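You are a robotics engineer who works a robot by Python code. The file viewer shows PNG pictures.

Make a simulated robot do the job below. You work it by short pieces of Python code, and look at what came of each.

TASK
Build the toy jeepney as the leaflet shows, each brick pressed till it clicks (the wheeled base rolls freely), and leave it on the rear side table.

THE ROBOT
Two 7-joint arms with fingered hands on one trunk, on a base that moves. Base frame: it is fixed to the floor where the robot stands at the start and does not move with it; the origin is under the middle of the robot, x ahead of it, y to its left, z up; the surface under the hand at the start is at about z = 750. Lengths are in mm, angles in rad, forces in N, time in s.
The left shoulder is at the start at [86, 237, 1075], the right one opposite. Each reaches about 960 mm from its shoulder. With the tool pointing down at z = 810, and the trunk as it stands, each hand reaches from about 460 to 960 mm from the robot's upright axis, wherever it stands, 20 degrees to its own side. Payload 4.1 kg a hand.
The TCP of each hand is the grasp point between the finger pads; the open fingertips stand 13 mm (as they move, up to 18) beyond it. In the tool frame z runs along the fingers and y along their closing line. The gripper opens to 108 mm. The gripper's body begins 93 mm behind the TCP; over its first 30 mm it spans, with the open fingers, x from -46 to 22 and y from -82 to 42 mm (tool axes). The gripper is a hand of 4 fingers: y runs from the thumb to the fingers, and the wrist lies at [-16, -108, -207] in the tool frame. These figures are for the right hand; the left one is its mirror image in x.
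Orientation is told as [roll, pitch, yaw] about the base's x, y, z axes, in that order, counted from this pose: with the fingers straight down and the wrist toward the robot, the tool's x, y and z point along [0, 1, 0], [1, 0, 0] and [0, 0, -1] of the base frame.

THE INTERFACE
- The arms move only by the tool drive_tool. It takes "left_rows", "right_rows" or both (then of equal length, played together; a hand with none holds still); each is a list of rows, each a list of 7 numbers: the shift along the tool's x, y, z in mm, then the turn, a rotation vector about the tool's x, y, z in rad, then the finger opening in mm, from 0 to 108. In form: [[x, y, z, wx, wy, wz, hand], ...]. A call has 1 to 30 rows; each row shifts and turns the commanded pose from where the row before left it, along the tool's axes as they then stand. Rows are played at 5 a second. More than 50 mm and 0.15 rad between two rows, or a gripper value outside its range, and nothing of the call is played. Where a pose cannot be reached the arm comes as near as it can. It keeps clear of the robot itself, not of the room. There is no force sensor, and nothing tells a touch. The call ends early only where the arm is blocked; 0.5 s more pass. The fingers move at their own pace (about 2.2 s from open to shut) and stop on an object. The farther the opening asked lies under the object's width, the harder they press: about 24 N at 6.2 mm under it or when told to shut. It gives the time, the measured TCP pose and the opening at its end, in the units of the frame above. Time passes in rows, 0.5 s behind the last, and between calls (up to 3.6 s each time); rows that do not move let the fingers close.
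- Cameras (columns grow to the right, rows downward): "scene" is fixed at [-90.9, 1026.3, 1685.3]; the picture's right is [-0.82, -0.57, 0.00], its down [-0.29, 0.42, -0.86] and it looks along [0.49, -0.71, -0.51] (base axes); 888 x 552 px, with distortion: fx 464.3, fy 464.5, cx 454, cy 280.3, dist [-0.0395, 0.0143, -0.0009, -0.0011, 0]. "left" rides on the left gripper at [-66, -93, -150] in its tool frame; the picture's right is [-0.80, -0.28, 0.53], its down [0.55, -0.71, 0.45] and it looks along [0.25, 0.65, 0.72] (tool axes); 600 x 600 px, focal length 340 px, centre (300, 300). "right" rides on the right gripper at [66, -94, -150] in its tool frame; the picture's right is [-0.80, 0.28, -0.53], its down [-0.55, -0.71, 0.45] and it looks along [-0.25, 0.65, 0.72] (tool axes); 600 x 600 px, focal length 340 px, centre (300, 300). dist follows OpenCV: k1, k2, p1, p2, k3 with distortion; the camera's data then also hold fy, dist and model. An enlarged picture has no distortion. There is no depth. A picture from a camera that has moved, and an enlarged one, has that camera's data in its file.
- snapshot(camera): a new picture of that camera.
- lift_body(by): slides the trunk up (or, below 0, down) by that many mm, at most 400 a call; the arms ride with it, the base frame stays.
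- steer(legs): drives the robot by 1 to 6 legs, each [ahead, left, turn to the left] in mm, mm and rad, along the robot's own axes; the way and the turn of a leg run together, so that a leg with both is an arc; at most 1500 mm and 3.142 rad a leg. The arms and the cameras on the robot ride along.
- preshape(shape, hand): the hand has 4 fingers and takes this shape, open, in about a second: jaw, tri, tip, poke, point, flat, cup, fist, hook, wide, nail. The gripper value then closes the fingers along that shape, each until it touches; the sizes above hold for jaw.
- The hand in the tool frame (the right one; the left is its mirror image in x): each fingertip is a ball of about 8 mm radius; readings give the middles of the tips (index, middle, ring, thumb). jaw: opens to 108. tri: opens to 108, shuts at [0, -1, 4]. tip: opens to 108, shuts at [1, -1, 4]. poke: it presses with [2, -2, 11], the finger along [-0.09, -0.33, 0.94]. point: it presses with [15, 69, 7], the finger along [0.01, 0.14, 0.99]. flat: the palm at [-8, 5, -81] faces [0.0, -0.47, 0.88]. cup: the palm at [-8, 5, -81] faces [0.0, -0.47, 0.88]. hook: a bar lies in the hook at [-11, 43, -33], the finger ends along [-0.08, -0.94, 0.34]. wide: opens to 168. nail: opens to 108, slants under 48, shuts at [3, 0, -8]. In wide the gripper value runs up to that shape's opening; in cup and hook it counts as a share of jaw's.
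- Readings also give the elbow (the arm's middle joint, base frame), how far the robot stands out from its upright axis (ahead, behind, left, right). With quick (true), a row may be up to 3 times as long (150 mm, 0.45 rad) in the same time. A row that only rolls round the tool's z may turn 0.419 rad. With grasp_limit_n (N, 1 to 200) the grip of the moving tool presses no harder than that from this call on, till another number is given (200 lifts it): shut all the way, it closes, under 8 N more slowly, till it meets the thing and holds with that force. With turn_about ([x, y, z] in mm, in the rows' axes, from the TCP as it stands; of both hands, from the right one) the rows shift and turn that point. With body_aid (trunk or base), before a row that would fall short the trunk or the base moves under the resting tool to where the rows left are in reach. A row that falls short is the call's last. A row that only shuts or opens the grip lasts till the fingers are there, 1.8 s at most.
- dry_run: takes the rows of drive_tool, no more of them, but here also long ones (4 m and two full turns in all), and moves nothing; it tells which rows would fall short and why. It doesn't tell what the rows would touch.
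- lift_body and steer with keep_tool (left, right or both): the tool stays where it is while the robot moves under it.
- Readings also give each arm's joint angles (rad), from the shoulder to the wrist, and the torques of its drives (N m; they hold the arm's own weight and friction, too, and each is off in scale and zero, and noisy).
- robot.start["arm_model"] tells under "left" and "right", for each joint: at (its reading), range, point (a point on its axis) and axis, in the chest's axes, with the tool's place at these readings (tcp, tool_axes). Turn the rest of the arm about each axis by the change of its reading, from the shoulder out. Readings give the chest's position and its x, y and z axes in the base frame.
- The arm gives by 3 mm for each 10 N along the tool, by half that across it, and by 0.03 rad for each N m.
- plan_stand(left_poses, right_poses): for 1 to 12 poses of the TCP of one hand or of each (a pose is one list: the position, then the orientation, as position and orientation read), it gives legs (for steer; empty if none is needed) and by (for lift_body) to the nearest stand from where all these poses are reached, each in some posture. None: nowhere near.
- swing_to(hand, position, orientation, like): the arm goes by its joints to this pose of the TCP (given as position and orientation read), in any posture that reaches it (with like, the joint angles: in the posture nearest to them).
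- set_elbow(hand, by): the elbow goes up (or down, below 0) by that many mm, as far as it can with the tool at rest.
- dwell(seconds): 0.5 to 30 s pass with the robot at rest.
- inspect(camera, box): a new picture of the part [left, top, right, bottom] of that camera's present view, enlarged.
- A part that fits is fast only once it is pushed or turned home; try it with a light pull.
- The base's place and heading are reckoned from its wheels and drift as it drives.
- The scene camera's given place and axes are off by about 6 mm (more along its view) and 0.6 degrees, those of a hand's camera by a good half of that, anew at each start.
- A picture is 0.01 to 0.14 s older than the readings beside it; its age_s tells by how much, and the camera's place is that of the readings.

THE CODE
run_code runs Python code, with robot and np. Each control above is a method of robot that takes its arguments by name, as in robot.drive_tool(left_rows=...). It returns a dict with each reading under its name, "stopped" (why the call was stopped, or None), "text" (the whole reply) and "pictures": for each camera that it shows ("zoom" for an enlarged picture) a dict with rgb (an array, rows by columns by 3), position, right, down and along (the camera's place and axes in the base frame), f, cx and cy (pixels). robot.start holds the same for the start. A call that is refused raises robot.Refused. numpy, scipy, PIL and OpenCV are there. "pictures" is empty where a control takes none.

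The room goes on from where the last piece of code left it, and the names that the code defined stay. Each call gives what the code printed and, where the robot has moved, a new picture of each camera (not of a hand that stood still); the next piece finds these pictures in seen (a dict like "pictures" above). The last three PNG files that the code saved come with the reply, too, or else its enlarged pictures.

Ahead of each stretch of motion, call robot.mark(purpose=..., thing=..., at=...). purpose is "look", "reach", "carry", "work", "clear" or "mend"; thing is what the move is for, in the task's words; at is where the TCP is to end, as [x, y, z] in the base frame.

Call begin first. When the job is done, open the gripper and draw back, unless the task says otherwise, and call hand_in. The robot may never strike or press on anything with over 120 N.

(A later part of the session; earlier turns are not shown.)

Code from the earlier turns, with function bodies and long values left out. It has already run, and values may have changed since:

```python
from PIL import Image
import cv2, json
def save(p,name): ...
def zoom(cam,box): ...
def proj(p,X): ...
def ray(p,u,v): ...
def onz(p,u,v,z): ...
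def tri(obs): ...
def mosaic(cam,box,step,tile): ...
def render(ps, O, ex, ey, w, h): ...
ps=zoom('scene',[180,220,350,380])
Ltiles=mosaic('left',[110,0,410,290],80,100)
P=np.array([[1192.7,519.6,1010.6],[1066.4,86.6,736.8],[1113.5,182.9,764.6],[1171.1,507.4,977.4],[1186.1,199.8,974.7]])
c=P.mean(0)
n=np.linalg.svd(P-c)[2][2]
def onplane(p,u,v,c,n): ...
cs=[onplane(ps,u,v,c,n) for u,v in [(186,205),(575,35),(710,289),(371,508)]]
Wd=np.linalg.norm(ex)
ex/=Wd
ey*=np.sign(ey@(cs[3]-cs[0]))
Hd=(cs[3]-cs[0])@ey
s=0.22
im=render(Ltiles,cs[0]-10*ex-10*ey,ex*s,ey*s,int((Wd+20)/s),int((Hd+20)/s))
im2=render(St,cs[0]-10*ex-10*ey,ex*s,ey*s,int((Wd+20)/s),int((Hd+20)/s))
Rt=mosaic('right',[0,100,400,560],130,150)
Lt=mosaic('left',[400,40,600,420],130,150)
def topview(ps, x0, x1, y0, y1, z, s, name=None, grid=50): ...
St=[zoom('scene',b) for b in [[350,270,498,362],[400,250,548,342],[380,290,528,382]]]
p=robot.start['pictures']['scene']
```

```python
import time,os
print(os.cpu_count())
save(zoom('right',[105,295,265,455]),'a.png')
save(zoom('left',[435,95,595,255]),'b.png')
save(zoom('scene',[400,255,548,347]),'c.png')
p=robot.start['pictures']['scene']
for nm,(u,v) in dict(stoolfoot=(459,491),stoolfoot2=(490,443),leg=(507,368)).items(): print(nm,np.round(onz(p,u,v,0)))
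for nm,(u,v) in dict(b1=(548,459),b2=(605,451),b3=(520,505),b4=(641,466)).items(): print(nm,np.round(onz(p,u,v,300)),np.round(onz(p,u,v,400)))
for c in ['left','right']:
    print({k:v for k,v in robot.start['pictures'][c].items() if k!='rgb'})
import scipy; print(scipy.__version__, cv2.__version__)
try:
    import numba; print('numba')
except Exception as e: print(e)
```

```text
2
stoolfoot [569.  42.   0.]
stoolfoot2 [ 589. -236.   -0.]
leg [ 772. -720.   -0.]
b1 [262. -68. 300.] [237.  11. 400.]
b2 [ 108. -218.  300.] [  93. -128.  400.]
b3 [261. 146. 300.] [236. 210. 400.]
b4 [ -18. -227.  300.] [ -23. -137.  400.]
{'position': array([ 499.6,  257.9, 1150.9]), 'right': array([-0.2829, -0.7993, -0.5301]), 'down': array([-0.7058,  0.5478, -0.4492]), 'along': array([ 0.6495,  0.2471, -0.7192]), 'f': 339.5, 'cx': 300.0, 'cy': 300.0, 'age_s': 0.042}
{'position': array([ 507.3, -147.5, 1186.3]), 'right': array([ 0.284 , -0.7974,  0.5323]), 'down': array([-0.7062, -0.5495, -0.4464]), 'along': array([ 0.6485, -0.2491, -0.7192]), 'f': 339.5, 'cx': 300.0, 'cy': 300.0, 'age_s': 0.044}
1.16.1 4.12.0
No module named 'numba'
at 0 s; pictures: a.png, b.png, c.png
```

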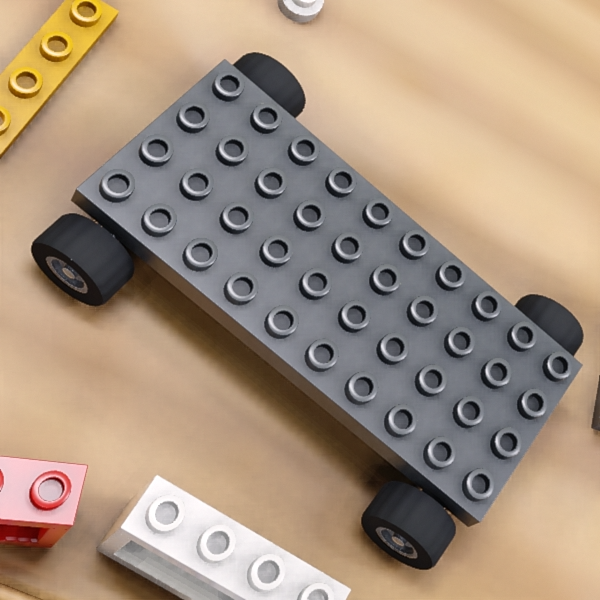

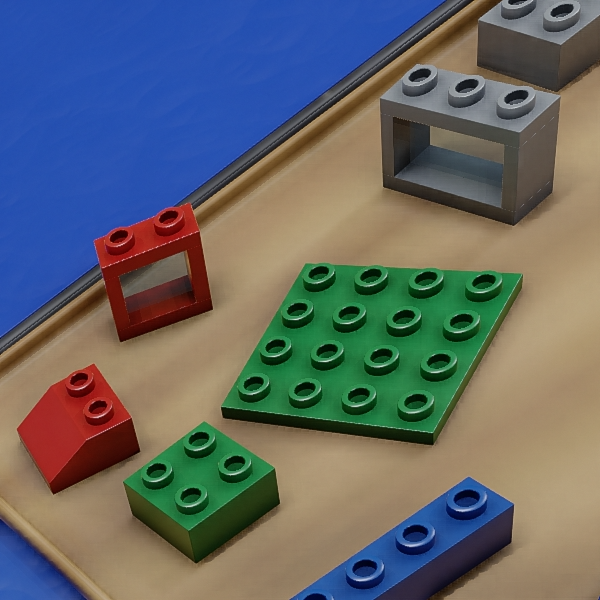

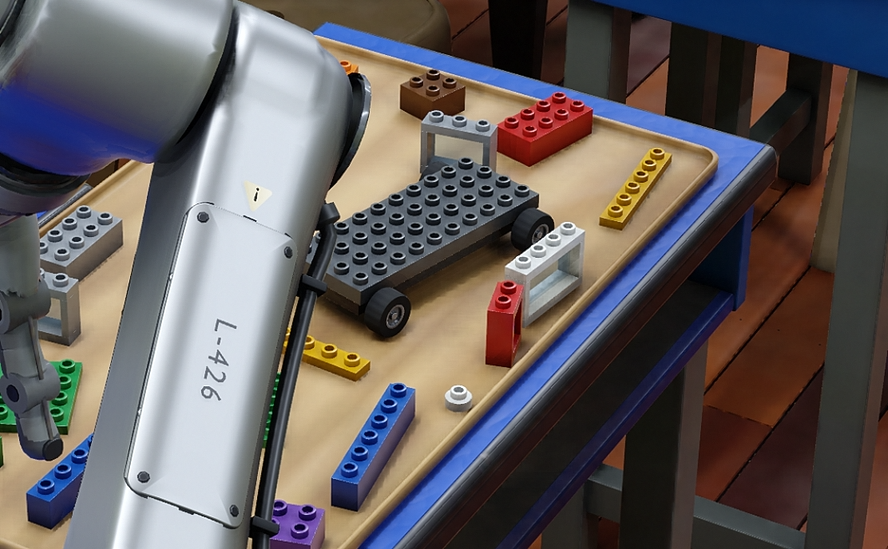

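```python
lib=r'''
import numpy as np, cv2
from PIL import Image
from scipy.spatial.transform import Rotation as Rot
from scipy.ndimage import map_coordinates
G=dict(P=16.0,H=19.2,ro=4.8,ri=3.0,hs=3.4,gap=0.1)
def T(R=None,t=(0,0,0)):
    M=np.eye(4)
    if R is not None: M[:3,:3]=R
    M[:3,3]=t;return M
def Rz(a): return Rot.from_euler('z',a,degrees=True).as_matrix()
def PZ(x,y,z,a): return T(Rz(a),(x,y,z))
inv=np.linalg.inv
def ap(M,X): return np.asarray(X,float)@M[:3,:3].T+M[:3,3]
def desc(M):
    e=Rot.from_matrix(M[:3,:3]).as_euler('xyz',degrees=True)
    return 'xyz %.2f %.2f %.2f rpy %.2f %.2f %.2f'%(*M[:3,3],*e)
def yawof(M): return np.degrees(np.arctan2(M[1,0],M[0,0]))
def boxpl(lo,hi):
    return np.array([[1,0,0,hi[0]],[-1,0,0,-lo[0]],[0,1,0,hi[1]],[0,-1,0,-lo[1]],[0,0,1,hi[2]],[0,0,-1,-lo[2]]],float)
def cylpl(c,r,z0,z1,n=10):
    a=np.arange(n)*2*np.pi/n
    pl=[[np.cos(t),np.sin(t),0,c[0]*np.cos(t)+c[1]*np.sin(t)+r*0.96] for t in a]
    return np.array(pl+[[0,0,1,z1],[0,0,-1,-z0]],float)
class Model:
    def __init__(s): s.X=np.zeros((0,3));s.Tn=np.zeros((0,3));s.W=np.zeros(0);s.occ=[];s.cyl=[]
    def add(s,X,Tn,w): s.X=np.vstack([s.X,X]);s.Tn=np.vstack([s.Tn,Tn]);s.W=np.r_[s.W,np.full(len(X),w)]
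    def line(s,a,b,w=1.,d=1.2):
        a=np.array(a,float);b=np.array(b,float);L=np.linalg.norm(b-a);n=max(2,int(L/d))
        t=(np.arange(n)+.5)/n;s.add(a+t[:,None]*(b-a),np.tile((b-a)/L,(n,1)),w)
    def poly(s,P,w=1.):
        for i in range(len(P)): s.line(P[i],P[(i+1)%len(P)],w)
    def circ(s,c,r,w=1.,n=16):
        a=(np.arange(n)+.5)*2*np.pi/n
        s.add(np.array(c)+r*np.c_[np.cos(a),np.sin(a),0*a],np.c_[-np.sin(a),np.cos(a),0*a],w)
    def box(s,lo,hi,w=1.):
        c=[(lo[0],lo[1]),(hi[0],lo[1]),(hi[0],hi[1]),(lo[0],hi[1])]
        s.poly([(*p,hi[2]) for p in c],w);s.poly([(*p,lo[2]) for p in c],w)
        for p in c: s.line((*p,lo[2]),(*p,hi[2]),w)
        s.occ.append(boxpl(lo,hi))
    def stud(s,x,y,z):
        s.circ((x,y,z+G['hs']),G['ro'],.35);s.circ((x,y,z+G['hs']),G['ri'],.6,12);s.circ((x,y,z),G['ro'],.4)
        s.occ.append(cylpl((x,y),G['ro'],z,z+G['hs']))
    def join(s,o,M):
        s.X=np.vstack([s.X,ap(M,o.X)]);s.Tn=np.vstack([s.Tn,o.Tn@M[:3,:3].T]);s.W=np.r_[s.W,o.W]
        s.occ+=xocc(o.occ,M);return s
def xocc(occ,M):
    out=[]
    for pl in occ:
        n=pl[:,:3]@M[:3,:3].T;out.append(np.c_[n,pl[:,3]+n@M[:3,3]])
    return out
def brick(nx,ny,h,kind='b'):
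    P=G['P'];m=Model();a=nx*P/2-G['gap'];b=ny*P/2-G['gap'];h=h*G['H']/3
    m.size=(nx*P,ny*P,h)
    if kind=='r':
        m.circ((0,0,h),a,1,32);m.circ((0,0,0),a,1,32);m.occ.append(cylpl((0,0),a,0,h,16));m.stud(0,0,h);return m
    if kind=='s':
        lip=G.get('lip',3.4)
        prof=[(-a,0),(a,0),(a,lip),(0,h),(-a,h)]
        for y in(-b,b): m.poly([(x,y,z) for x,z in prof])
        for x,z in prof: m.line((x,-b,z),(x,b,z))
        n=np.array([h-lip,0,a]);n/=np.linalg.norm(n)
        m.occ.append(np.vstack([boxpl((-a,-b,0),(a,b,h)),[*n,n[2]*h]]))
        for y in(-P/2,P/2): m.stud(-P/2,y,h)
        return m
    m.box((-a,-b,0),(a,b,h))
    for i in range(nx):
        for j in range(ny): m.stud((i-(nx-1)/2)*P,(j-(ny-1)/2)*P,h)
    return m
def base_model():
    P=G['P'];m=Model();a=5*P-G['gap'];b=2*P-G['gap']
    c=[(-a,-b),(a,-b),(a,b),(-a,b)]
    m.poly([(*p,0) for p in c],1.5)
    for p in c: m.line((*p,-6),(*p,0))
    m.occ.append(boxpl((-a,-b,-12),(a,b,0)))
    for i in range(10):
        for j in range(4): m.stud((i-4.5)*P,(j-1.5)*P,0)
    return m
def visible(X,C,occ,eps=0.35):
    D=C-X;L=np.linalg.norm(D,axis=1);D=D/L[:,None];vis=np.ones(len(X),bool)
    for pl in occ:
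        num=(pl[:,3]-0.08)[None]-X@pl[:,:3].T;den=D@pl[:,:3].T
        with np.errstate(divide='ignore',invalid='ignore'): t=num/den
        t1=np.where(den>1e-9,t,np.inf).min(1);t0=np.where(den<-1e-9,t,-np.inf).max(1)
        par=((np.abs(den)<=1e-9)&(num<0)).any(1)
        vis&=~((np.minimum(t1,L)-np.maximum(t0,0)>eps)&~par)
    return vis
def capvis(X,C,caps):
    vis=np.ones(len(X),bool);D=C-X;L=np.linalg.norm(D,axis=1);D=D/L[:,None]
    for c,r in caps:
        v=c-X;t=np.clip((v*D).sum(1),0,L);vis&=np.linalg.norm(v-t[:,None]*D,axis=1)>r
    return vis
def proj(p,X):
    X=np.asarray(X,float)-p['position'];z=X@p['along']
    return np.stack([p['cx']+p['f']*(X@p['right'])/z,p['cy']+p['f']*(X@p['down'])/z],-1)
PIX=0.5
def grads(p,sig):
    g=p.setdefault('_g',{});k=round(sig,2)
    if k not in g:
        I=np.sqrt(np.asarray(p['rgb'],np.float32)+4)*16
        I=cv2.GaussianBlur(I,(0,0),sig)
        g[k]=(cv2.Sobel(I,cv2.CV_32F,1,0,ksize=3)/8*sig,cv2.Sobel(I,cv2.CV_32F,0,1,ksize=3)/8*sig)
    return g[k]
def samp(A,uv):
    sh=uv.shape[:-1];u=(uv.reshape(-1,2)-PIX).astype(np.float32);n=len(u);pad=(-n)%1000
    u=np.vstack([u,np.zeros((pad,2),np.float32)]).reshape(-1,1000,2)
    return cv2.remap(A,u[...,0],u[...,1],cv2.INTER_LINEAR,borderValue=0).reshape(-1,3)[:n].reshape(*sh,3)
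def resp(p,sig,uv,n):
    gx,gy=grads(p,sig);a=samp(gx,uv);b=samp(gy,uv)
    d=np.linalg.norm(a*n[...,0:1]+b*n[...,1:2],axis=-1);t=np.linalg.norm(-a*n[...,1:2]+b*n[...,0:1],axis=-1)
    return np.maximum(d-0.7*t,0)
def prep(m,M,p,occ=(),mask=None):
    X=ap(M,m.X);uv=proj(p,X);H,W=p['rgb'].shape[:2]
    ok=(uv[:,0]>4)&(uv[:,0]<W-4)&(uv[:,1]>4)&(uv[:,1]<H-4)&((X-p['position'])@p['along']>20)
    i=np.where(ok)[0]
    if len(i)==0: return i
    i=i[visible(m.X[i],ap(inv(M),p['position']),m.occ)]
    if len(occ) and len(i): i=i[visible(X[i],p['position'],occ)]
    if p.get('caps') and len(i): i=i[capvis(X[i],p['position'],p['caps'])]
    return i
def uvn(m,M,p,i):
    X=ap(M,m.X[i]);uv=proj(p,X);d=proj(p,X+0.1*m.Tn[i]@M[:3,:3].T)-uv;d/=np.linalg.norm(d,axis=1)[:,None]+1e-12
    return X,uv,np.c_[-d[:,1],d[:,0]]
def ppm(p,M): return p['f']/((M[:3,3]-p['position'])@p['along'])
def coarse(m,M,ps,rxy=6,step=1.0,yaws=(0,),zs=(0,),occ=(),nmax=350):
    best=[];g=np.arange(-rxy,rxy+1e-6,step);D=np.array([(x,y,z) for x in g for y in g for z in zs])
    I=[prep(m,M,p,occ) for p in ps];I=[i[np.linspace(0,len(i)-1,min(nmax,len(i))).astype(int)] if len(i) else i for i in I]
    for a in yaws:
        Ma=M@T(Rz(a));sc=np.zeros(len(D));w=0
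        for p,i in zip(ps,I):
            if len(i)<5: continue
            X,uv,n=uvn(m,Ma,p,i);sig=max(1.,round(0.35*step*ppm(p,M)*2)/2)
            U=proj(p,X[None]+D[:,None]);r=resp(p,sig,U,n[None])
            sc+=(r/(r+6))@m.W[i];w+=m.W[i].sum()
        k=sc.argmax();Mb=Ma.copy();Mb[:3,3]+=D[k];best.append((sc[k]/max(w,1e-9),Mb))
    best.sort(key=lambda b:-b[0]);return best[0][1],best[0][0]
def match(m,M,p,i,r):
    X,uv,n=uvn(m,M,p,i);k=ppm(p,M);R=max(2.0,r*k);sig=max(.8,round(min(R/4,0.2*k)*4)/4)
    s=np.linspace(-R,R,21);E=resp(p,sig,uv[:,None]+s[None,:,None]*n[:,None],n[:,None])
    pk=np.zeros_like(E,bool);pk[:,1:-1]=(E[:,1:-1]>=E[:,:-2])&(E[:,1:-1]>E[:,2:])
    S=np.where(pk,E/(E+8)*np.exp(-0.5*(s/(0.7*R))**2),0);j=np.clip(S.argmax(1),1,19);a=np.arange(len(j))
    e0,e1,e2=E[a,j-1],E[a,j],E[a,j+1];off=np.clip(0.5*(e0-e2)/np.minimum(e0-2*e1+e2,-1e-6),-1,1)
    d=s[j]+off*(s[1]-s[0]);w=m.W[i]*np.where((S[a,j]>0)&(e1>1.2),e1/(e1+5),0)
    return X,uv,n,d,w,k
def refine(m,M,ps,occ=(),sig=(50,50,50,20,20,20),rs=(1.5,1.0,1.0,.7,.7,.5,.5,.4,.4,.4),M0=None,full=False):
    M0=M.copy() if M0 is None else M0;M=M.copy();pr=1/np.r_[sig[:3],np.radians(sig[3:])]**2
    for it,r in enumerate(rs):
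        if it%3==0: I=[prep(m,M,p,occ) for p in ps]
        A=np.zeros((6,6));b=np.zeros(6);res=[];tot=0;good=0
        for p,i in zip(ps,I):
            if len(i)<5: continue
            X,uv,n,d,w,k=match(m,M,p,i,r);J=np.zeros((len(i),6))
            for q in range(3):
                e=np.eye(3)[q];J[:,q]=((proj(p,X+.01*e)-uv)*n).sum(1)/.01
                J[:,3+q]=((proj(p,X+1e-4*np.cross(e,X-M[:3,3]))-uv)*n).sum(1)/1e-4
            c=max(0.35*r*k,0.7);w2=w/(1+(d/c)**2)**2/max(0.25*k,1.0)**2
            A+=J.T@(J*w2[:,None]);b+=J.T@(w2*d);tot+=m.W[i].sum();good+=(m.W[i]*(w>0)*(np.abs(d)<max(0.25*k,.8))).sum();res+=list(d[w>0]/k)
        e0=np.r_[M0[:3,3]-M[:3,3],Rot.from_matrix(M0[:3,:3]@M[:3,:3].T).as_rotvec()]
        x=np.linalg.solve(A+np.diag(pr),b+pr*e0)*(1.3 if it<len(rs)-2 else 1)
        if it<len(rs)-2: x=x/1.3+0.3*np.linalg.solve(A+np.diag(pr),b)*(pr<np.diag(A)*0.01)
        M[:3,3]+=x[:3];M[:3,:3]=Rot.from_rotvec(x[3:]).as_matrix()@M[:3,:3]
    sd=np.sqrt(np.diag(np.linalg.inv(A+np.diag(pr))));sd[3:]=np.degrees(sd[3:])
    info='inl %.2f n %d med %.2f'%(good/max(tot,1e-9),tot,np.median(np.abs(res)) if res else -1)
    if full: return M,info,sd,A
    return M,info
def overlay(p,items,crop=True,scale=None,occ=(),size=700,margin=25):
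    im=np.ascontiguousarray(np.asarray(p['rgb']).astype(np.uint8));U=[]
    for k,(m,M) in enumerate(items):
        oc=list(occ)
        for k2,(m2,M2) in enumerate(items):
            if k2!=k: oc+=xocc(m2.occ,M2)
        i=prep(m,M,p,oc);U.append(proj(p,ap(M,m.X[i])))
    H,W=im.shape[:2];x0=y0=0;x1,y1=W,H
    if crop is not False:
        Al=np.vstack(U if crop is True else [U[c] for c in crop])
        if len(Al):
            x0,y0=np.maximum(Al.min(0)-margin,0).astype(int);x1,y1=np.minimum(Al.max(0)+margin,(W,H)).astype(int)
    im=im[y0:y1,x0:x1];s=scale or size/max(im.shape[:2]);im=cv2.resize(im,None,fx=s,fy=s,interpolation=cv2.INTER_CUBIC if s>1 else cv2.INTER_AREA)
    cols=[(0,255,255),(255,0,255),(0,255,0),(255,128,0)]
    for k,uv in enumerate(U):
        for u,v in (uv-(x0,y0))*s-0.5: cv2.circle(im,(int(u*16),int(v*16)),12,cols[k%4],-1,cv2.LINE_AA,4)
    return im
def sheet(ims,name,cols=None):
    cols=cols or len(ims);h=max(i.shape[0] for i in ims);rows=[]
    for k in range(0,len(ims),cols):
        h=max(i.shape[0] for i in ims[k:k+cols])
        rows.append(np.hstack([np.pad(i,((0,h-i.shape[0]),(0,2),(0,0))) for i in ims[k:k+cols]]))
    w=max(r.shape[1] for r in rows)
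    Image.fromarray(np.vstack([np.pad(r,((0,2),(0,w-r.shape[1]),(0,0))) for r in rows]).astype(np.uint8)).save(name)
'''
open('/workdir/vis.py','w').write(lib)
exec(lib)
def stitch(ts):
    f=ts[0]['f'];ts=[t for t in ts if abs(t['f']-f)<1]
    cx=max(t['cx'] for t in ts);cy=max(t['cy'] for t in ts)
    W=int(max(cx-t['cx']+t['rgb'].shape[1] for t in ts));H=int(max(cy-t['cy']+t['rgb'].shape[0] for t in ts))
    im=np.zeros((H,W,3),np.uint8)
    for t in ts:
        w=cv2.warpAffine(np.asarray(t['rgb']).astype(np.uint8),np.array([[1,0,cx-t['cx']],[0,1,cy-t['cy']]],float),(W,H),flags=cv2.INTER_LINEAR)
        mk=cv2.warpAffine(np.ones(t['rgb'].shape[:2],np.float32),np.array([[1,0,cx-t['cx']],[0,1,cy-t['cy']]],float),(W,H))>0.999
        im[mk]=w[mk]
    p={k:ts[0][k] for k in ['position','right','down','along','f']};p.update(cx=cx,cy=cy,rgb=im);return p
R0p=stitch(Rt);L0p=stitch(Lt)
print([ (t['f'],t['cx'],t['cy']) for t in Rt[:5]],R0p['rgb'].shape)
bm=base_model()
t=time.time()
c=onz(R0p,*proj(R0p,np.array([690,-205,755])),783);print(c)
M,sc=coarse(bm,PZ(c[0],c[1],780,79.5),[R0p],rxy=8,step=1,yaws=(-1,0,1),zs=(-4,0,4));print(desc(M),sc)
M,info=refine(bm,M,[R0p]);print(desc(M),info,time.time()-t)
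Mbase0=M
g=brick(4,4,1)
Mr,sc=coarse(g,PZ(786,53,753,-60),[R0p],rxy=6,yaws=(-3,0,3));Mr,info=refine(g,Mr,[R0p]);print(desc(Mr),info)
Ml,sc=coarse(g,PZ(790,53,753,-60),[L0p],rxy=6,yaws=(-3,0,3));Ml,info=refine(g,Ml,[L0p]);print(desc(Ml),info)
sheet([overlay(R0p,[(bm,M)],size=900)],'a.png');sheet([overlay(R0p,[(g,Mr)]),overlay(L0p,[(g,Ml)])],'b.png')
```

```text
[(1358.0, 1200.0, 800.0), (1358.0, 680.0, 800.0), (1358.0, 160.0, 800.0), (1358.0, -360.0, 800.0), (1358.0, 1200.0, 280.0)] (2000, 2160, 3)
[ 678.14040692 -201.2548365   783.        ]
xyz 679.14 -199.25 784.00 rpy 0.00 0.00 79.50 0.5960057060102795
xyz 678.36 -198.44 786.99 rpy 0.67 0.07 79.22 inl 0.81 n 1227 med 0.15 3.8632054328918457
xyz 787.77 53.74 751.98 rpy 0.11 -0.05 -58.77 inl 0.74 n 600 med 0.13
xyz 793.45 52.40 748.69 rpy -0.08 0.31 -59.07 inl 0.69 n 598 med 0.17
at 0 s; pictures: a.png, b.png
```

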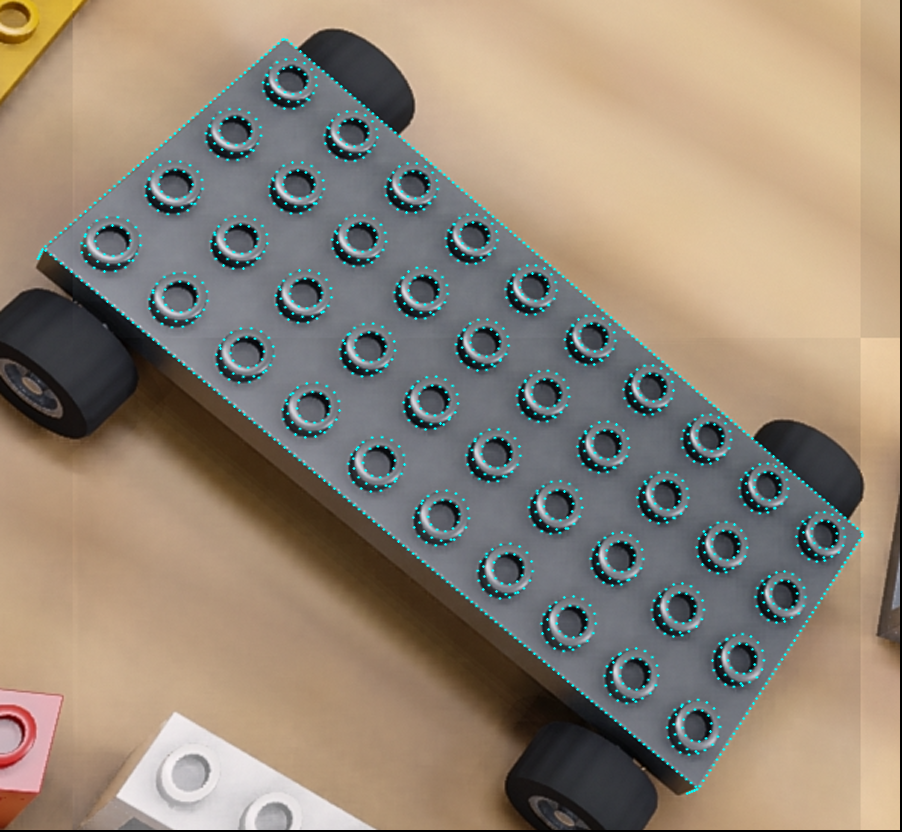

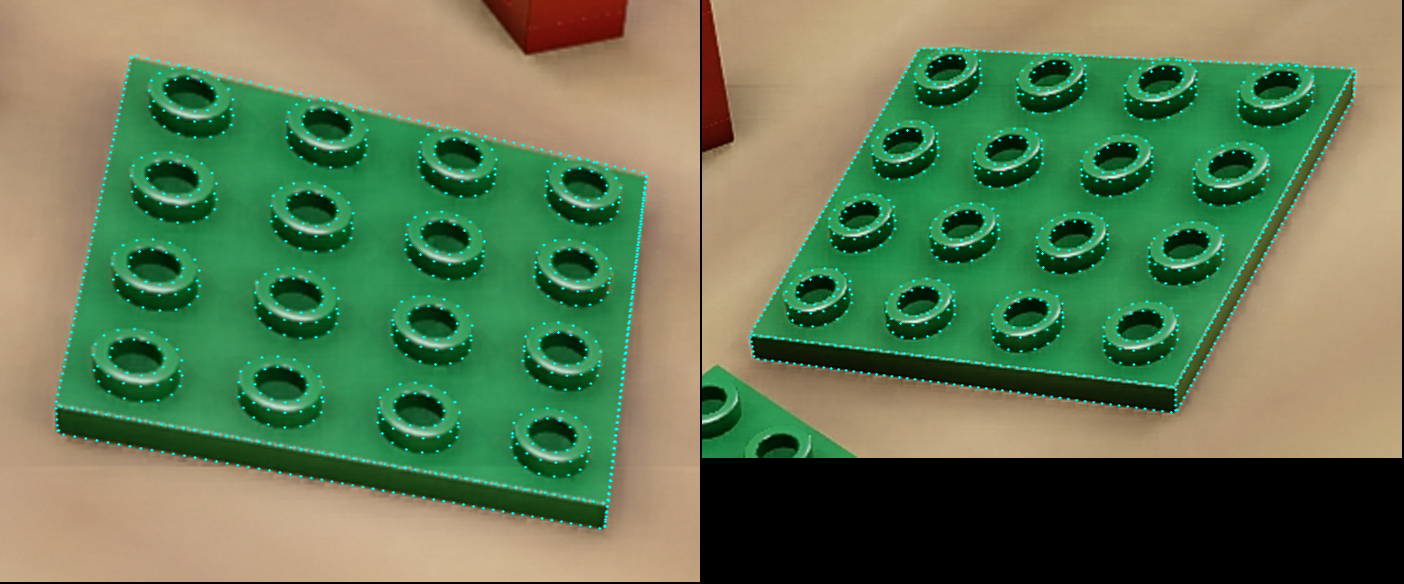

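```python
def view_of(p,X,cam,pad=6,minw=100):
    # enlarged picture of the points X; p is any picture of that camera in its present place
    q=dict(p);q.update(f=339.5,cx=300.,cy=300.) if cam!='scene' else q.update(f=464.3,cx=454.,cy=280.3)
    uv=proj(q,X);lo=uv.min(0)-pad;hi=uv.max(0)+pad;c=(lo+hi)/2
    if cam=='scene':
        w=max(148,hi[0]-lo[0],(hi[1]-lo[1])*888/552);h=w*552/888
        x0=np.clip(c[0]-w/2,0,888-w);y0=np.clip(c[1]-h/2,0,552-h);return zoom(cam,[x0,y0,x0+w,y0+h])
    w=int(min(600,max(minw,*(hi-lo))));x0=int(np.clip(c[0]-w/2,0,600-w));y0=int(np.clip(c[1]-w/2,0,600-w))
    return zoom(cam,[x0,y0,x0+w,y0+w])
g=brick(4,4,1)
pa=view_of(L0p,ap(Ml,g.X),'left');pb=view_of(R0p,ap(Mr,g.X),'right')
def score(m,M,p):
    i=prep(m,M,p);X,uv,n=uvn(m,M,p,i);r=resp(p,1.,uv,n);return ((r/(r+8))*m.W[i]).sum()/m.W[i].sum()
for key,vals in dict(hs=[2.8,3,3.2,3.4,3.6],ri=[2.6,2.8,3,3.2],ro=[4.4,4.6,4.8,5],gap=[0,.1,.2,.3],H=[18,19.2,20]).items():
    out=[]
    for v in vals:
        G[key]=v;m=brick(4,4,1);s=[]
        for p,M in((pa,Ml),(pb,Mr)):
            M2,info=refine(m,M,[p],rs=(.7,.5,.4,.4));s.append(score(m,M2,p))
        out.append(np.mean(s))
    G[key]=vals[int(np.argmax(out))];print(key,vals,np.round(out,3))
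print(G)
```

```text
hs [2.8, 3, 3.2, 3.4, 3.6] [0.623 0.642 0.662 0.677 0.699]
ri [2.6, 2.8, 3, 3.2] [0.672 0.696 0.699 0.692]
ro [4.4, 4.6, 4.8, 5] [0.673 0.695 0.699 0.672]
gap [0, 0.1, 0.2, 0.3] [0.698 0.699 0.694 0.693]
H [18, 19.2, 20] [0.702 0.699 0.683]
{'P': 16.0, 'H': 18, 'ro': 4.8, 'ri': 3, 'hs': 3.6, 'gap': 0.1}
at 0 s; pictures: 058_zoom.png, 059_zoom.png
```

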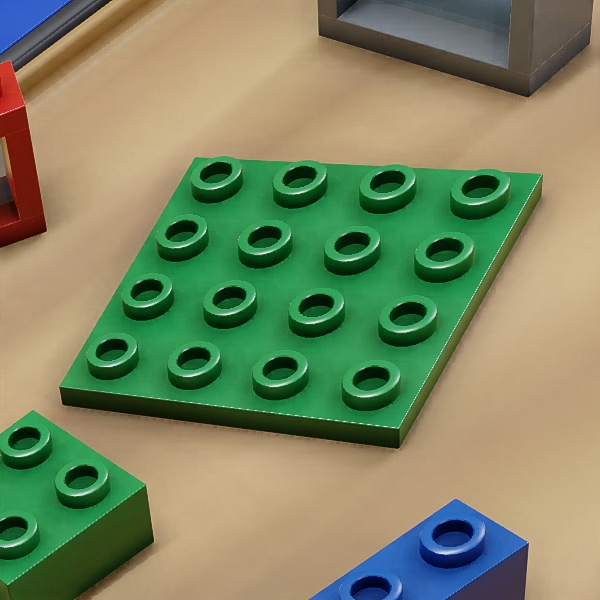

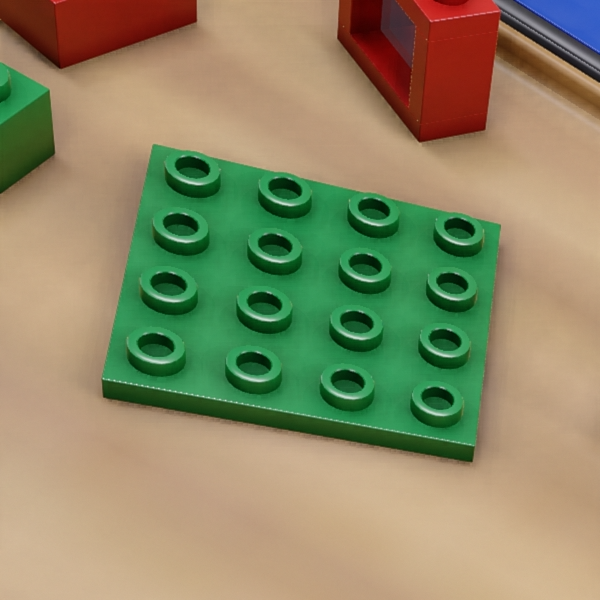

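```python
G['H']=19.2
out=[]
vals=[3.4,3.6,3.8,4.0,4.2,4.5]
for v in vals:
    G['hs']=v;m=brick(4,4,1);s=[]
    for p,M in((pa,Ml),(pb,Mr)):
        M2,info=refine(m,M,[p],rs=(.7,.5,.4,.4));s.append(score(m,M2,p))
    out.append(np.mean(s))
print(np.round(out,3));G['hs']=vals[int(np.argmax(out))]
S0=robot.start['pictures']['scene']
Sp=stitch([zoom('scene',b) for b in [[350,270,498,362],[400,250,548,342],[380,290,528,382]]])
# name: nx, ny, height in plates, kind, x, y, yaw of length
SPEC=dict(grey=(4,2,3,'b',852,-79,-86),red=(4,2,3,'b',697,-364,78),blueA=(6,1,3,'b',589,-13,102),blueB=(6,1,3,'b',645,92,-55),
 y24=(4,2,1,'b',778,-70,-45),yA=(6,1,1,'b',685,-79,0),yB=(6,1,1,'b',610,-348,99),slope=(2,2,3,'s',826,135,80),
 rA=(1,1,1,'r',776,-133,0),rB=(1,1,1,'r',576,-86,0),rwA=(2,1,6,'b',582,-149,110),rwB=(2,1,6,'b',855,82,65),
 gwA=(3,1,6,'b',716,-308,14),gwB=(3,1,6,'b',822,-9,11),white=(4,1,6,'b',591,-210,87),gA=(4,4,1,'b',679,-5,-61),gB=(4,4,1,'b',787,54,-59),
 brown=(2,2,3,'b',777,-372,78),purple=(2,2,3,'b',587,75,25),orange=(4,1,3,'b',861,-353,16),sgreen=(2,2,3,'b',771,124,3),sblue=(4,1,3,'b',709,107,93))
def mk(n): return brick(*SPEC[n][:4])
for n,p in (('grey',R0p),('gwB',L0p),('gwB',R0p),('rwB',L0p),('sgreen',L0p)):
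    s=SPEC[n];out=[]
    dx=5 if p is L0p else 0
    for H in (18.4,18.8,19.2,19.6,20):
        G['H']=H;m=mk(n)
        M,sc=coarse(m,PZ(s[4]+dx,s[5],751,s[6]),[p],rxy=5,yaws=(-4,0,4));M,info=refine(m,M,[p],sig=(50,50,50,.5,.5,20));out.append((round(score(m,M,p),3),round(M[2,3],1)))
    print(n,out)
G['H']=19.2
```

```text
[0.677 0.699 0.717 0.725 0.726 0.698]
grey [(np.float64(0.706), np.float64(754.2)), (np.float64(0.711), np.float64(753.6)), (np.float64(0.71), np.float64(752.2)), (np.float64(0.706), np.float64(751.2)), (np.float64(0.699), np.float64(751.8))]
gwB [(np.float64(0.637), np.float64(755.0)), (np.float64(0.692), np.float64(750.7)), (np.float64(0.711), np.float64(746.7)), (np.float64(0.718), np.float64(744.4)), (np.float64(0.608), np.float64(747.1))]
gwB [(np.float64(0.57), np.float64(747.3)), (np.float64(0.562), np.float64(747.2)), (np.float64(0.558), np.float64(747.9)), (np.float64(0.572), np.float64(747.5)), (np.float64(0.575), np.float64(744.8))]
rwB [(np.float64(0.78), np.float64(748.1)), (np.float64(0.791), np.float64(747.1)), (np.float64(0.792), np.float64(745.7)), (np.float64(0.79), np.float64(744.2)), (np.float64(0.725), np.float64(744.3))]
sgreen [(np.float64(0.747), np.float64(748.3)), (np.float64(0.751), np.float64(746.9)), (np.float64(0.752), np.float64(745.3)), (np.float64(0.749), np.float64(743.9)), (np.float64(0.742), np.float64(743.1))]
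at 0 s; pictures: 060_zoom.png, 061_zoom.png, 062_zoom.png
```

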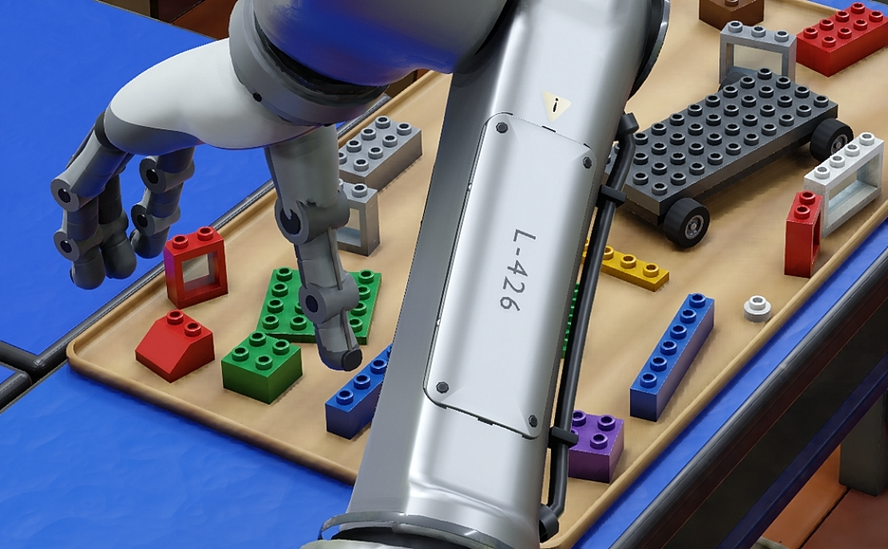

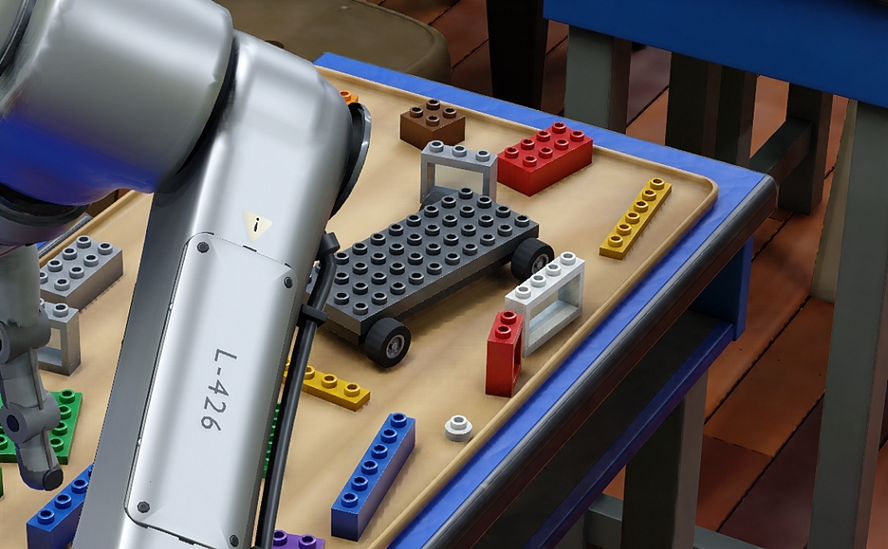

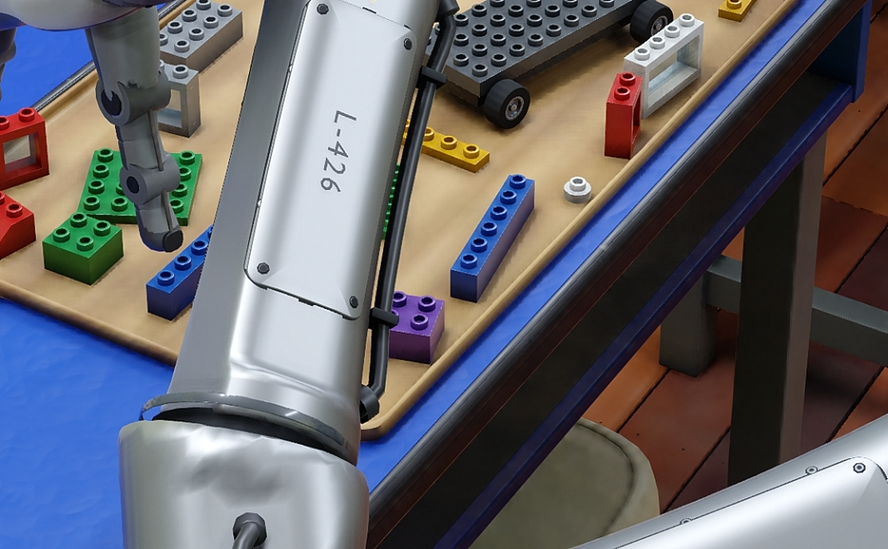

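```python
G['hs']=4.05
MOD={n:mk(n) for n in SPEC};bm=base_model()
POSE={};ims=[]
src=dict(red=Sp,yB=Sp,blueA=Sp,purple=Sp,brown=R0p,blueB=L0p,slope=L0p,sgreen=L0p,sblue=L0p,rwB=L0p)
for n,s in SPEC.items():
    p=src.get(n,R0p);m=MOD[n]
    z=752.5 if p is R0p else 748.5 if p is L0p else 752
    dx=0 if p is R0p else 4
    M,sc=coarse(m,PZ(s[4]+dx,s[5],z,s[6]),[p],rxy=9,yaws=(-8,-4,0,4,8) if s[3]!='r' else (0,));M,info=refine(m,M,[p],sig=(50,50,.01,.01,.01,20 if s[3]!='r' else .01),rs=(1,1,.7,.5,.5))
    POSE[n]=M;print(n,'R' if p is R0p else 'L' if p is L0p else 'S',desc(M),info)
    ims.append(overlay(p,[(m,M)],size=230,margin=10))
sheet(ims,'a.png',6)
M,sc=coarse(bm,Mbase0,[Sp],rxy=9);M,info=refine(bm,M,[Sp],sig=(50,50,.01,.01,.01,20));print('base in scene',desc(M),info)
M,info=refine(bm,Mbase0,[R0p]);print('base in right',desc(M),info);Mbase0=M
```

```text
grey R xyz 855.99 -81.14 752.50 rpy 0.00 -0.00 -84.73 inl 0.92 n 416 med 0.12
red S xyz 700.03 -369.34 752.00 rpy -0.00 -0.00 79.87 inl 0.77 n 384 med 0.26
blueA S xyz 596.30 -12.26 752.00 rpy -0.00 -0.00 103.78 inl 0.84 n 418 med 0.23
blueB L xyz 649.24 96.52 748.50 rpy 0.00 -0.00 -55.62 inl 0.82 n 240 med 0.08
y24 R xyz 779.31 -70.95 752.50 rpy -0.00 0.00 -46.04 inl 0.67 n 382 med 0.16
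yA R xyz 686.08 -79.70 752.50 rpy 0.00 -0.00 0.52 inl 0.81 n 392 med 0.10
yB S xyz 616.73 -346.97 752.00 rpy -0.00 -0.00 99.41 inl 0.88 n 384 med 0.21
slope L xyz 830.70 135.14 748.50 rpy -0.00 -0.00 79.44 inl 0.72 n 244 med 0.12
rA R xyz 778.53 -133.78 752.50 rpy 0.00 0.00 0.00 inl 0.84 n 67 med 0.15
rB R xyz 576.62 -87.49 752.50 rpy -0.00 -0.00 0.00 inl 0.83 n 67 med 0.12
rwA R xyz 583.16 -148.79 752.50 rpy -0.00 0.00 110.05 inl 0.60 n 246 med 0.16
rwB L xyz 862.54 80.34 748.50 rpy -0.00 0.00 66.18 inl 0.92 n 238 med 0.13
gwA R xyz 716.01 -308.94 752.50 rpy -0.00 0.00 12.68 inl 0.84 n 301 med 0.15
gwB R xyz 824.24 -8.61 752.50 rpy -0.00 -0.00 11.68 inl 0.80 n 300 med 0.14
white R xyz 592.02 -209.57 752.50 rpy 0.00 0.00 86.65 inl 0.78 n 360 med 0.13
gA R xyz 678.94 -5.58 752.50 rpy -0.00 0.00 -59.67 inl 0.55 n 577 med 0.20
gB R xyz 787.08 53.29 752.50 rpy -0.00 0.00 -58.75 inl 0.81 n 598 med 0.14
brown R xyz 776.83 -372.92 752.50 rpy -0.00 0.00 76.58 inl 0.74 n 269 med 0.20
purple S xyz 588.71 80.45 752.00 rpy 0.00 -0.00 20.56 inl 0.70 n 260 med 0.18
orange R xyz 862.81 -350.38 752.50 rpy -0.00 0.00 17.44 inl 0.76 n 313 med 0.20
sgreen L xyz 776.51 122.56 748.50 rpy -0.00 -0.00 4.30 inl 0.86 n 269 med 0.12
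sblue L xyz 712.85 105.17 748.50 rpy -0.00 -0.00 93.95 inl 0.76 n 312 med 0.10
base in scene xyz 684.84 -188.59 786.99 rpy 0.67 0.06 79.22 inl 0.69 n 1124 med 0.30
base in right xyz 678.45 -198.44 786.70 rpy 0.55 0.11 79.21 inl 0.86 n 1227 med 0.13
at 0 s; pictures: a.png
```

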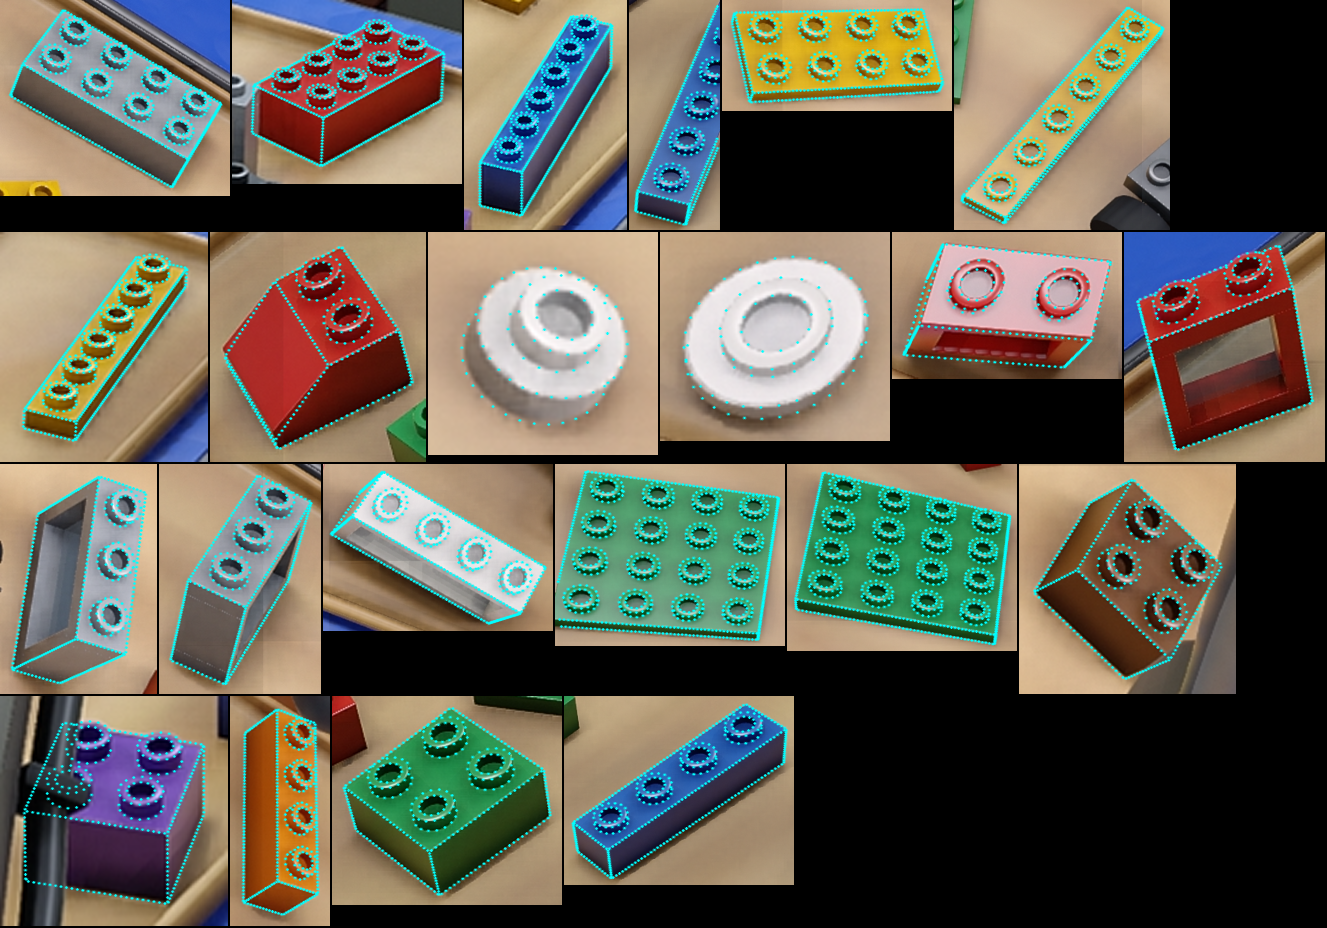

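```python
lib2=r'''
R0=np.array([[0,1,0],[1,0,0],[0,0,-1.]]).T
def Rori(o): return Rot.from_euler('xyz',o).as_matrix()@R0
def ori(R): return Rot.from_matrix(R@R0.T).as_euler('xyz')
def TP(x,y,z,th,tilt=0,roll=0):
    # tool down, closing line at th degrees; tilt about the tool's x, roll about its y
    return T(Rz(th)@R0@Rot.from_euler('XY',[tilt,roll],degrees=True).as_matrix(),(x,y,z))
def tdesc(M): return 'xyz %.2f %.2f %.2f rpy %.2f %.2f %.2f'%(*M[:3,3],*np.degrees(ori(M[:3,:3])))
def meas(r,h): return T(Rori(r[h+'_orientation']),r[h+'_position'])
AM=robot.start['arm_model']
def fk(h,q,full=False):
    a=AM[h];M=np.eye(4);ax=[];pt=[]
    for i in range(7):
        w=np.array(a['axis'][i]);w=w/np.linalg.norm(w);p=np.array(a['point'][i])
        ax.append(M[:3,:3]@w);pt.append(ap(M,p))
        R=Rot.from_rotvec(w*(q[i]-a['at'][i])).as_matrix();M=M@T(R,p-R@p)
    E=M@T(np.array(a['tool_axes']).T,a['tcp'])
    return (E,np.array(ax),np.array(pt)) if full else E
def ik(h,Mc,q0,it=60):
    rg=np.array(AM[h]['range']);q=np.array(q0,float);mid=rg.mean(1);half=(rg[:,1]-rg[:,0])/2
    for k in range(it):
        E,ax,pt=fk(h,q,True);e=np.r_[Mc[:3,3]-E[:3,3],300*Rot.from_matrix(Mc[:3,:3]@E[:3,:3].T).as_rotvec()]
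        J=np.vstack([np.cross(ax,E[:3,3]-pt).T,300*ax.T]);Ji=J.T@np.linalg.inv(J@J.T+100*np.eye(6))
        u=(q-mid)/half;dq=Ji@e+(np.eye(7)-np.linalg.pinv(J)@J)@(-0.3*u**7)
        q=np.clip(q+dq*min(1,.3/max(1e-9,np.abs(dq).max())),rg[:,0]+.03,rg[:,1]-.03)
    return q,np.linalg.norm(e),np.minimum(q-rg[:,0],rg[:,1]-q),pt
'''
open('/workdir/kin.py','w').write(lib2);exec(lib2)
def test(h,stand,poses,dz=0,verbose=True):
    C=T(Rz(stand[2]),(stand[0]+4,stand[1],1067.6+dz));worst=9;out=[]
    for n,M in poses.items():
        q0=AM[h]['at'];S=fk(h,q0);Mc=inv(C)@M
        th0=0;th1=np.degrees(np.arctan2(Mc[1,1],Mc[0,1]))
        for f in(.33,.66):
            Mi=TP(*(S[:3,3]*(1-f)+Mc[:3,3]*f),th1*f);q0=ik(h,Mi,q0,8)[0]
        q,e,mg,pt=ik(h,Mc,q0,30)
        out.append('%s:%s%.2f(j%d)'%(n,'' if e<1 else 'FAIL%.0f '%e,mg.min(),mg.argmin()+1))
    print(h,stand,dz,' '.join(out))
pr=dict(base=TP(678,-198,780,-11),grey=TP(856,-81,768,5),grey90=TP(856,-81,768,95),red=TP(697,-366,768,80),blueA=TP(592,-13,768,14),blueB=TP(645,96,768,34),
 y24=TP(779,-71,765,-46),y24b=TP(779,-71,765,134),yA=TP(686,-80,765,90),yB=TP(612,-347,765,9),rwA=TP(583,-149,790,20),rwB=TP(857,80,790,-24),gwA=TP(716,-309,790,103),gwB=TP(824,-9,790,102),
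 white=TP(592,-210,790,-3),white90=TP(592,-210,790,87),gA=TP(679,-6,765,30),gB=TP(787,53,765,31),brown=TP(777,-373,768,-13),purple=TP(585,80,768,21),orange=TP(863,-350,768,17),
 cF=TP(680,350,800,0),cF90=TP(680,350,800,90),cR=TP(680,220,800,0),cTop=TP(680,330,920,0),cTop90=TP(680,330,920,90))
for st in [(100,100,0),(130,100,0),(130,30,0),(130,150,0)]:
    test('right',st,pr)
pl_=dict(slope=TP(826,135,768,-10),rA=TP(778,-134,765,-45),rB=TP(577,-87,765,-45),cF=TP(680,350,810,0),cF45=TP(680,350,810,-45),cFp45=TP(680,350,810,45),cF90=TP(680,350,810,-90),gwB=TP(824,-9,790,-78),yA=TP(686,-80,765,-90),y24=TP(779,-71,765,-46),grey90=TP(856,-81,768,-85))
for st in [(100,100,0),(130,100,0),(130,30,0)]:
    test('left',st,pl_)
Image.new('RGB',(8,8)).save('z.png')
```

```text
right (100, 100, 0) 0 base:0.50(j4) grey:0.71(j7) grey90:FAIL580 0.03(j7) red:FAIL569 0.03(j7) blueA:0.27(j4) blueB:0.59(j4) y24:0.63(j6) y24b:FAIL733 0.03(j7) yA:FAIL382 0.03(j7) yB:0.27(j7) rwA:0.26(j4) rwB:0.81(j6) gwA:FAIL690 0.03(j7) gwB:FAIL589 0.03(j7) white:0.25(j4) white90:FAIL387 0.03(j7) gA:0.61(j4) gB:0.51(j7) brown:0.59(j7) purple:0.36(j4) orange:FAIL188 0.03(j7) cF:0.40(j2) cF90:FAIL256 0.03(j7) cR:0.73(j2) cTop:0.56(j2) cTop90:FAIL221 0.03(j7)
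right (130, 100, 0) 0 base:0.40(j4) grey:0.81(j7) grey90:FAIL595 0.03(j7) red:FAIL537 0.03(j7) blueA:0.18(j4) blueB:0.49(j4) y24:0.61(j6) y24b:FAIL745 0.03(j7) yA:FAIL361 0.03(j7) yB:0.32(j7) rwA:0.17(j4) rwB:0.77(j6) gwA:FAIL627 0.03(j7) gwB:FAIL581 0.03(j7) white:0.16(j4) white90:FAIL374 0.03(j7) gA:0.51(j4) gB:0.64(j7) brown:0.65(j7) purple:0.28(j4) orange:FAIL160 0.03(j7) cF:0.41(j2) cF90:FAIL215 0.03(j7) cR:0.73(j2) cTop:0.56(j2) cTop90:FAIL186 0.03(j7)
right (130, 30, 0) 0 base:0.38(j4) grey:0.81(j5) grey90:FAIL573 0.03(j7) red:FAIL467 0.03(j7) blueA:0.26(j4) blueB:0.61(j4) y24:0.59(j6) y24b:FAIL699 0.03(j7) yA:FAIL321 0.03(j7) yB:0.39(j4) rwA:0.13(j4) rwB:0.70(j2) gwA:FAIL552 0.03(j7) gwB:FAIL565 0.03(j7) white:0.11(j4) white90:FAIL322 0.03(j7) gA:0.56(j4) gB:0.73(j7) brown:0.76(j5) purple:0.41(j4) orange:FAIL80 0.03(j7) cF:0.21(j2) cF90:FAIL247 0.03(j7) cR:0.55(j2) cTop:0.37(j2) cTop90:FAIL207 0.03(j7)
right (130, 150, 0) 0 base:0.45(j4) grey:0.71(j7) grey90:FAIL607 0.03(j7) red:FAIL609 0.03(j7) blueA:0.15(j4) blueB:0.44(j4) y24:0.62(j6) y24b:FAIL764 0.03(j7) yA:FAIL393 0.03(j7) yB:FAIL32 0.03(j7) rwA:0.23(j4) rwB:0.78(j6) gwA:FAIL707 0.03(j7) gwB:FAIL618 0.03(j7) white:0.23(j4) white90:FAIL413 0.03(j7) gA:0.50(j4) gB:0.54(j7) brown:0.45(j7) purple:0.20(j4) orange:FAIL220 0.03(j7) cF:0.53(j2) cF90:FAIL208 0.03(j7) cR:0.74(j6) cTop:0.69(j2) cTop90:FAIL181 0.03(j7)
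left (100, 100, 0) 0 slope:0.75(j6) rA:0.50(j2) rB:0.51(j4) cF:0.21(j4) cF45:0.34(j4) cFp45:0.23(j4) cF90:0.63(j4) gwB:0.69(j2) yA:0.68(j2) y24:0.65(j2) grey90:FAIL23 0.34(j2)
left (130, 100, 0) 0 slope:0.72(j6) rA:0.53(j2) rB:0.44(j4) cF:0.11(j4) cF45:0.24(j4) cFp45:0.14(j4) cF90:0.52(j4) gwB:0.74(j2) yA:0.71(j2) y24:0.68(j2) grey90:0.42(j2)
left (130, 30, 0) 0 slope:0.69(j4) rA:0.69(j2) rB:0.28(j4) cF:0.15(j4) cF45:0.32(j4) cFp45:0.14(j4) cF90:0.61(j4) gwB:0.88(j2) yA:0.72(j4) y24:0.82(j2) grey90:0.63(j2)
at 0 s; pictures: z.png
```

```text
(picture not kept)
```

```python
QR=np.array(AM['right']['at'])+np.array([0,0,0,0,np.pi,0,np.pi]);QR[5]*=-1
print(QR,tdesc(fk('right',QR)))
def test(h,stand,poses,dz=0):
    C=T(Rz(stand[2]),(stand[0]+4,stand[1],1067.6+dz));out=[]
    for n,M in poses.items():
        q0=QR if h=='right' else AM[h]['at'];S=fk(h,q0);Mc=inv(C)@M
        th1=np.degrees(np.arctan2(Mc[1,1],Mc[0,1]))
        for f in(.33,.66):
            Mi=TP(*(S[:3,3]*(1-f)+Mc[:3,3]*f),th1*f);q0=ik(h,Mi,q0,8)[0]
        q,e,mg,pt=ik(h,Mc,q0,30)
        out.append('%s:%s%.2f(j%d)'%(n,'' if e<1 else 'FAIL%.0f '%e,mg.min(),mg.argmin()+1))
    print(h,stand,dz,' '.join(out))
pr.update(cF=TP(700,350,800,0),cF90=TP(700,350,800,90),cR=TP(700,220,800,0),cTop=TP(700,330,920,0),cTop90=TP(700,330,920,90),o107=TP(863,-350,768,107),gwAm=TP(716,-309,790,-77),gwBm=TP(824,-9,790,-78),grm=TP(856,-81,768,-85))
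for st in [(100,100,0),(130,100,0)]:
    test('right',st,pr)
# base shape
pz=view_of(Sp,ap(Mbase0@T(t=(8,-5,-15)),bm.X),'scene')
Mb_s,sc=coarse(bm,Mbase0@T(t=(10,-4,0)),[pz],rxy=5);Mb_s,info=refine(bm,Mb_s,[pz],sig=(50,50,.01,5,5,20));print(desc(Mb_s),info)
# side elevation of the base, in the plane of its near side
s=0.15
im=render([pz],ap(Mb_s,[95,32,10]),-Mb_s[:3,0]*s,-Mb_s[:3,2]*s,int(190/s),int(55/s)).copy()
im2=render([pz],ap(Mb_s,[95,47,10]),-Mb_s[:3,0]*s,-Mb_s[:3,2]*s,int(190/s),int(55/s)).copy()
for I in(im,im2):
    for z in range(0,-45,-5): cv2.line(I,(0,int((10-z)/s)),(25,int((10-z)/s)),(255,255,0));cv2.putText(I,str(z),(26,int((10-z)/s)+4),0,.4,(255,255,0))
sheet([im,im2],'a.png',1)
save(zoom('left',[405,150,505,250]),'b.png')
```

```text
[ 1.30481     1.13569    -0.66165     1.85389     1.22627265 -1.66888
  0.88854265] xyz 674.63 -295.33 33.88 rpy 0.03 -0.39 0.02
right (100, 100, 0) 0 base:0.24(j4) grey:0.88(j4) grey90:0.58(j6) red:0.62(j6) blueA:0.04(j4) blueB:0.31(j4) y24:0.42(j6) y24b:0.37(j6) yA:0.63(j4) yB:0.29(j4) rwA:FAIL27 0.03(j4) rwB:0.57(j6) gwA:0.46(j6) gwB:0.60(j6) white:FAIL18 0.03(j4) white90:0.39(j4) gA:0.32(j4) gB:0.73(j4) brown:0.74(j4) purple:0.12(j4) orange:1.11(j6) cF:0.43(j2) cF90:0.54(j2) cR:0.56(j6) cTop:0.58(j2) cTop90:0.64(j2) o107:FAIL63 0.15(j6) gwAm:0.36(j6) gwBm:0.40(j6) grm:0.38(j6)
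right (130, 100, 0) 0 base:0.15(j4) grey:0.75(j4) grey90:0.63(j6) red:0.65(j6) blueA:FAIL36 0.03(j4) blueB:0.23(j4) y24:0.39(j6) y24b:0.43(j6) yA:0.52(j4) yB:0.24(j4) rwA:FAIL75 0.03(j4) rwB:0.54(j6) gwA:0.48(j6) gwB:0.64(j6) white:FAIL63 0.03(j4) white90:0.30(j4) gA:0.23(j4) gB:0.62(j4) brown:0.64(j4) purple:0.05(j4) orange:1.03(j4) cF:0.44(j2) cF90:0.57(j2) cR:0.53(j6) cTop:0.59(j2) cTop90:0.67(j2) o107:FAIL37 0.12(j4) gwAm:0.34(j6) gwBm:0.32(j7) grm:0.38(j7)
xyz 685.28 -188.94 786.64 rpy 0.28 -0.46 79.66 inl 0.78 n 1122 med 0.23
at 0 s; pictures: a.png, b.png
```

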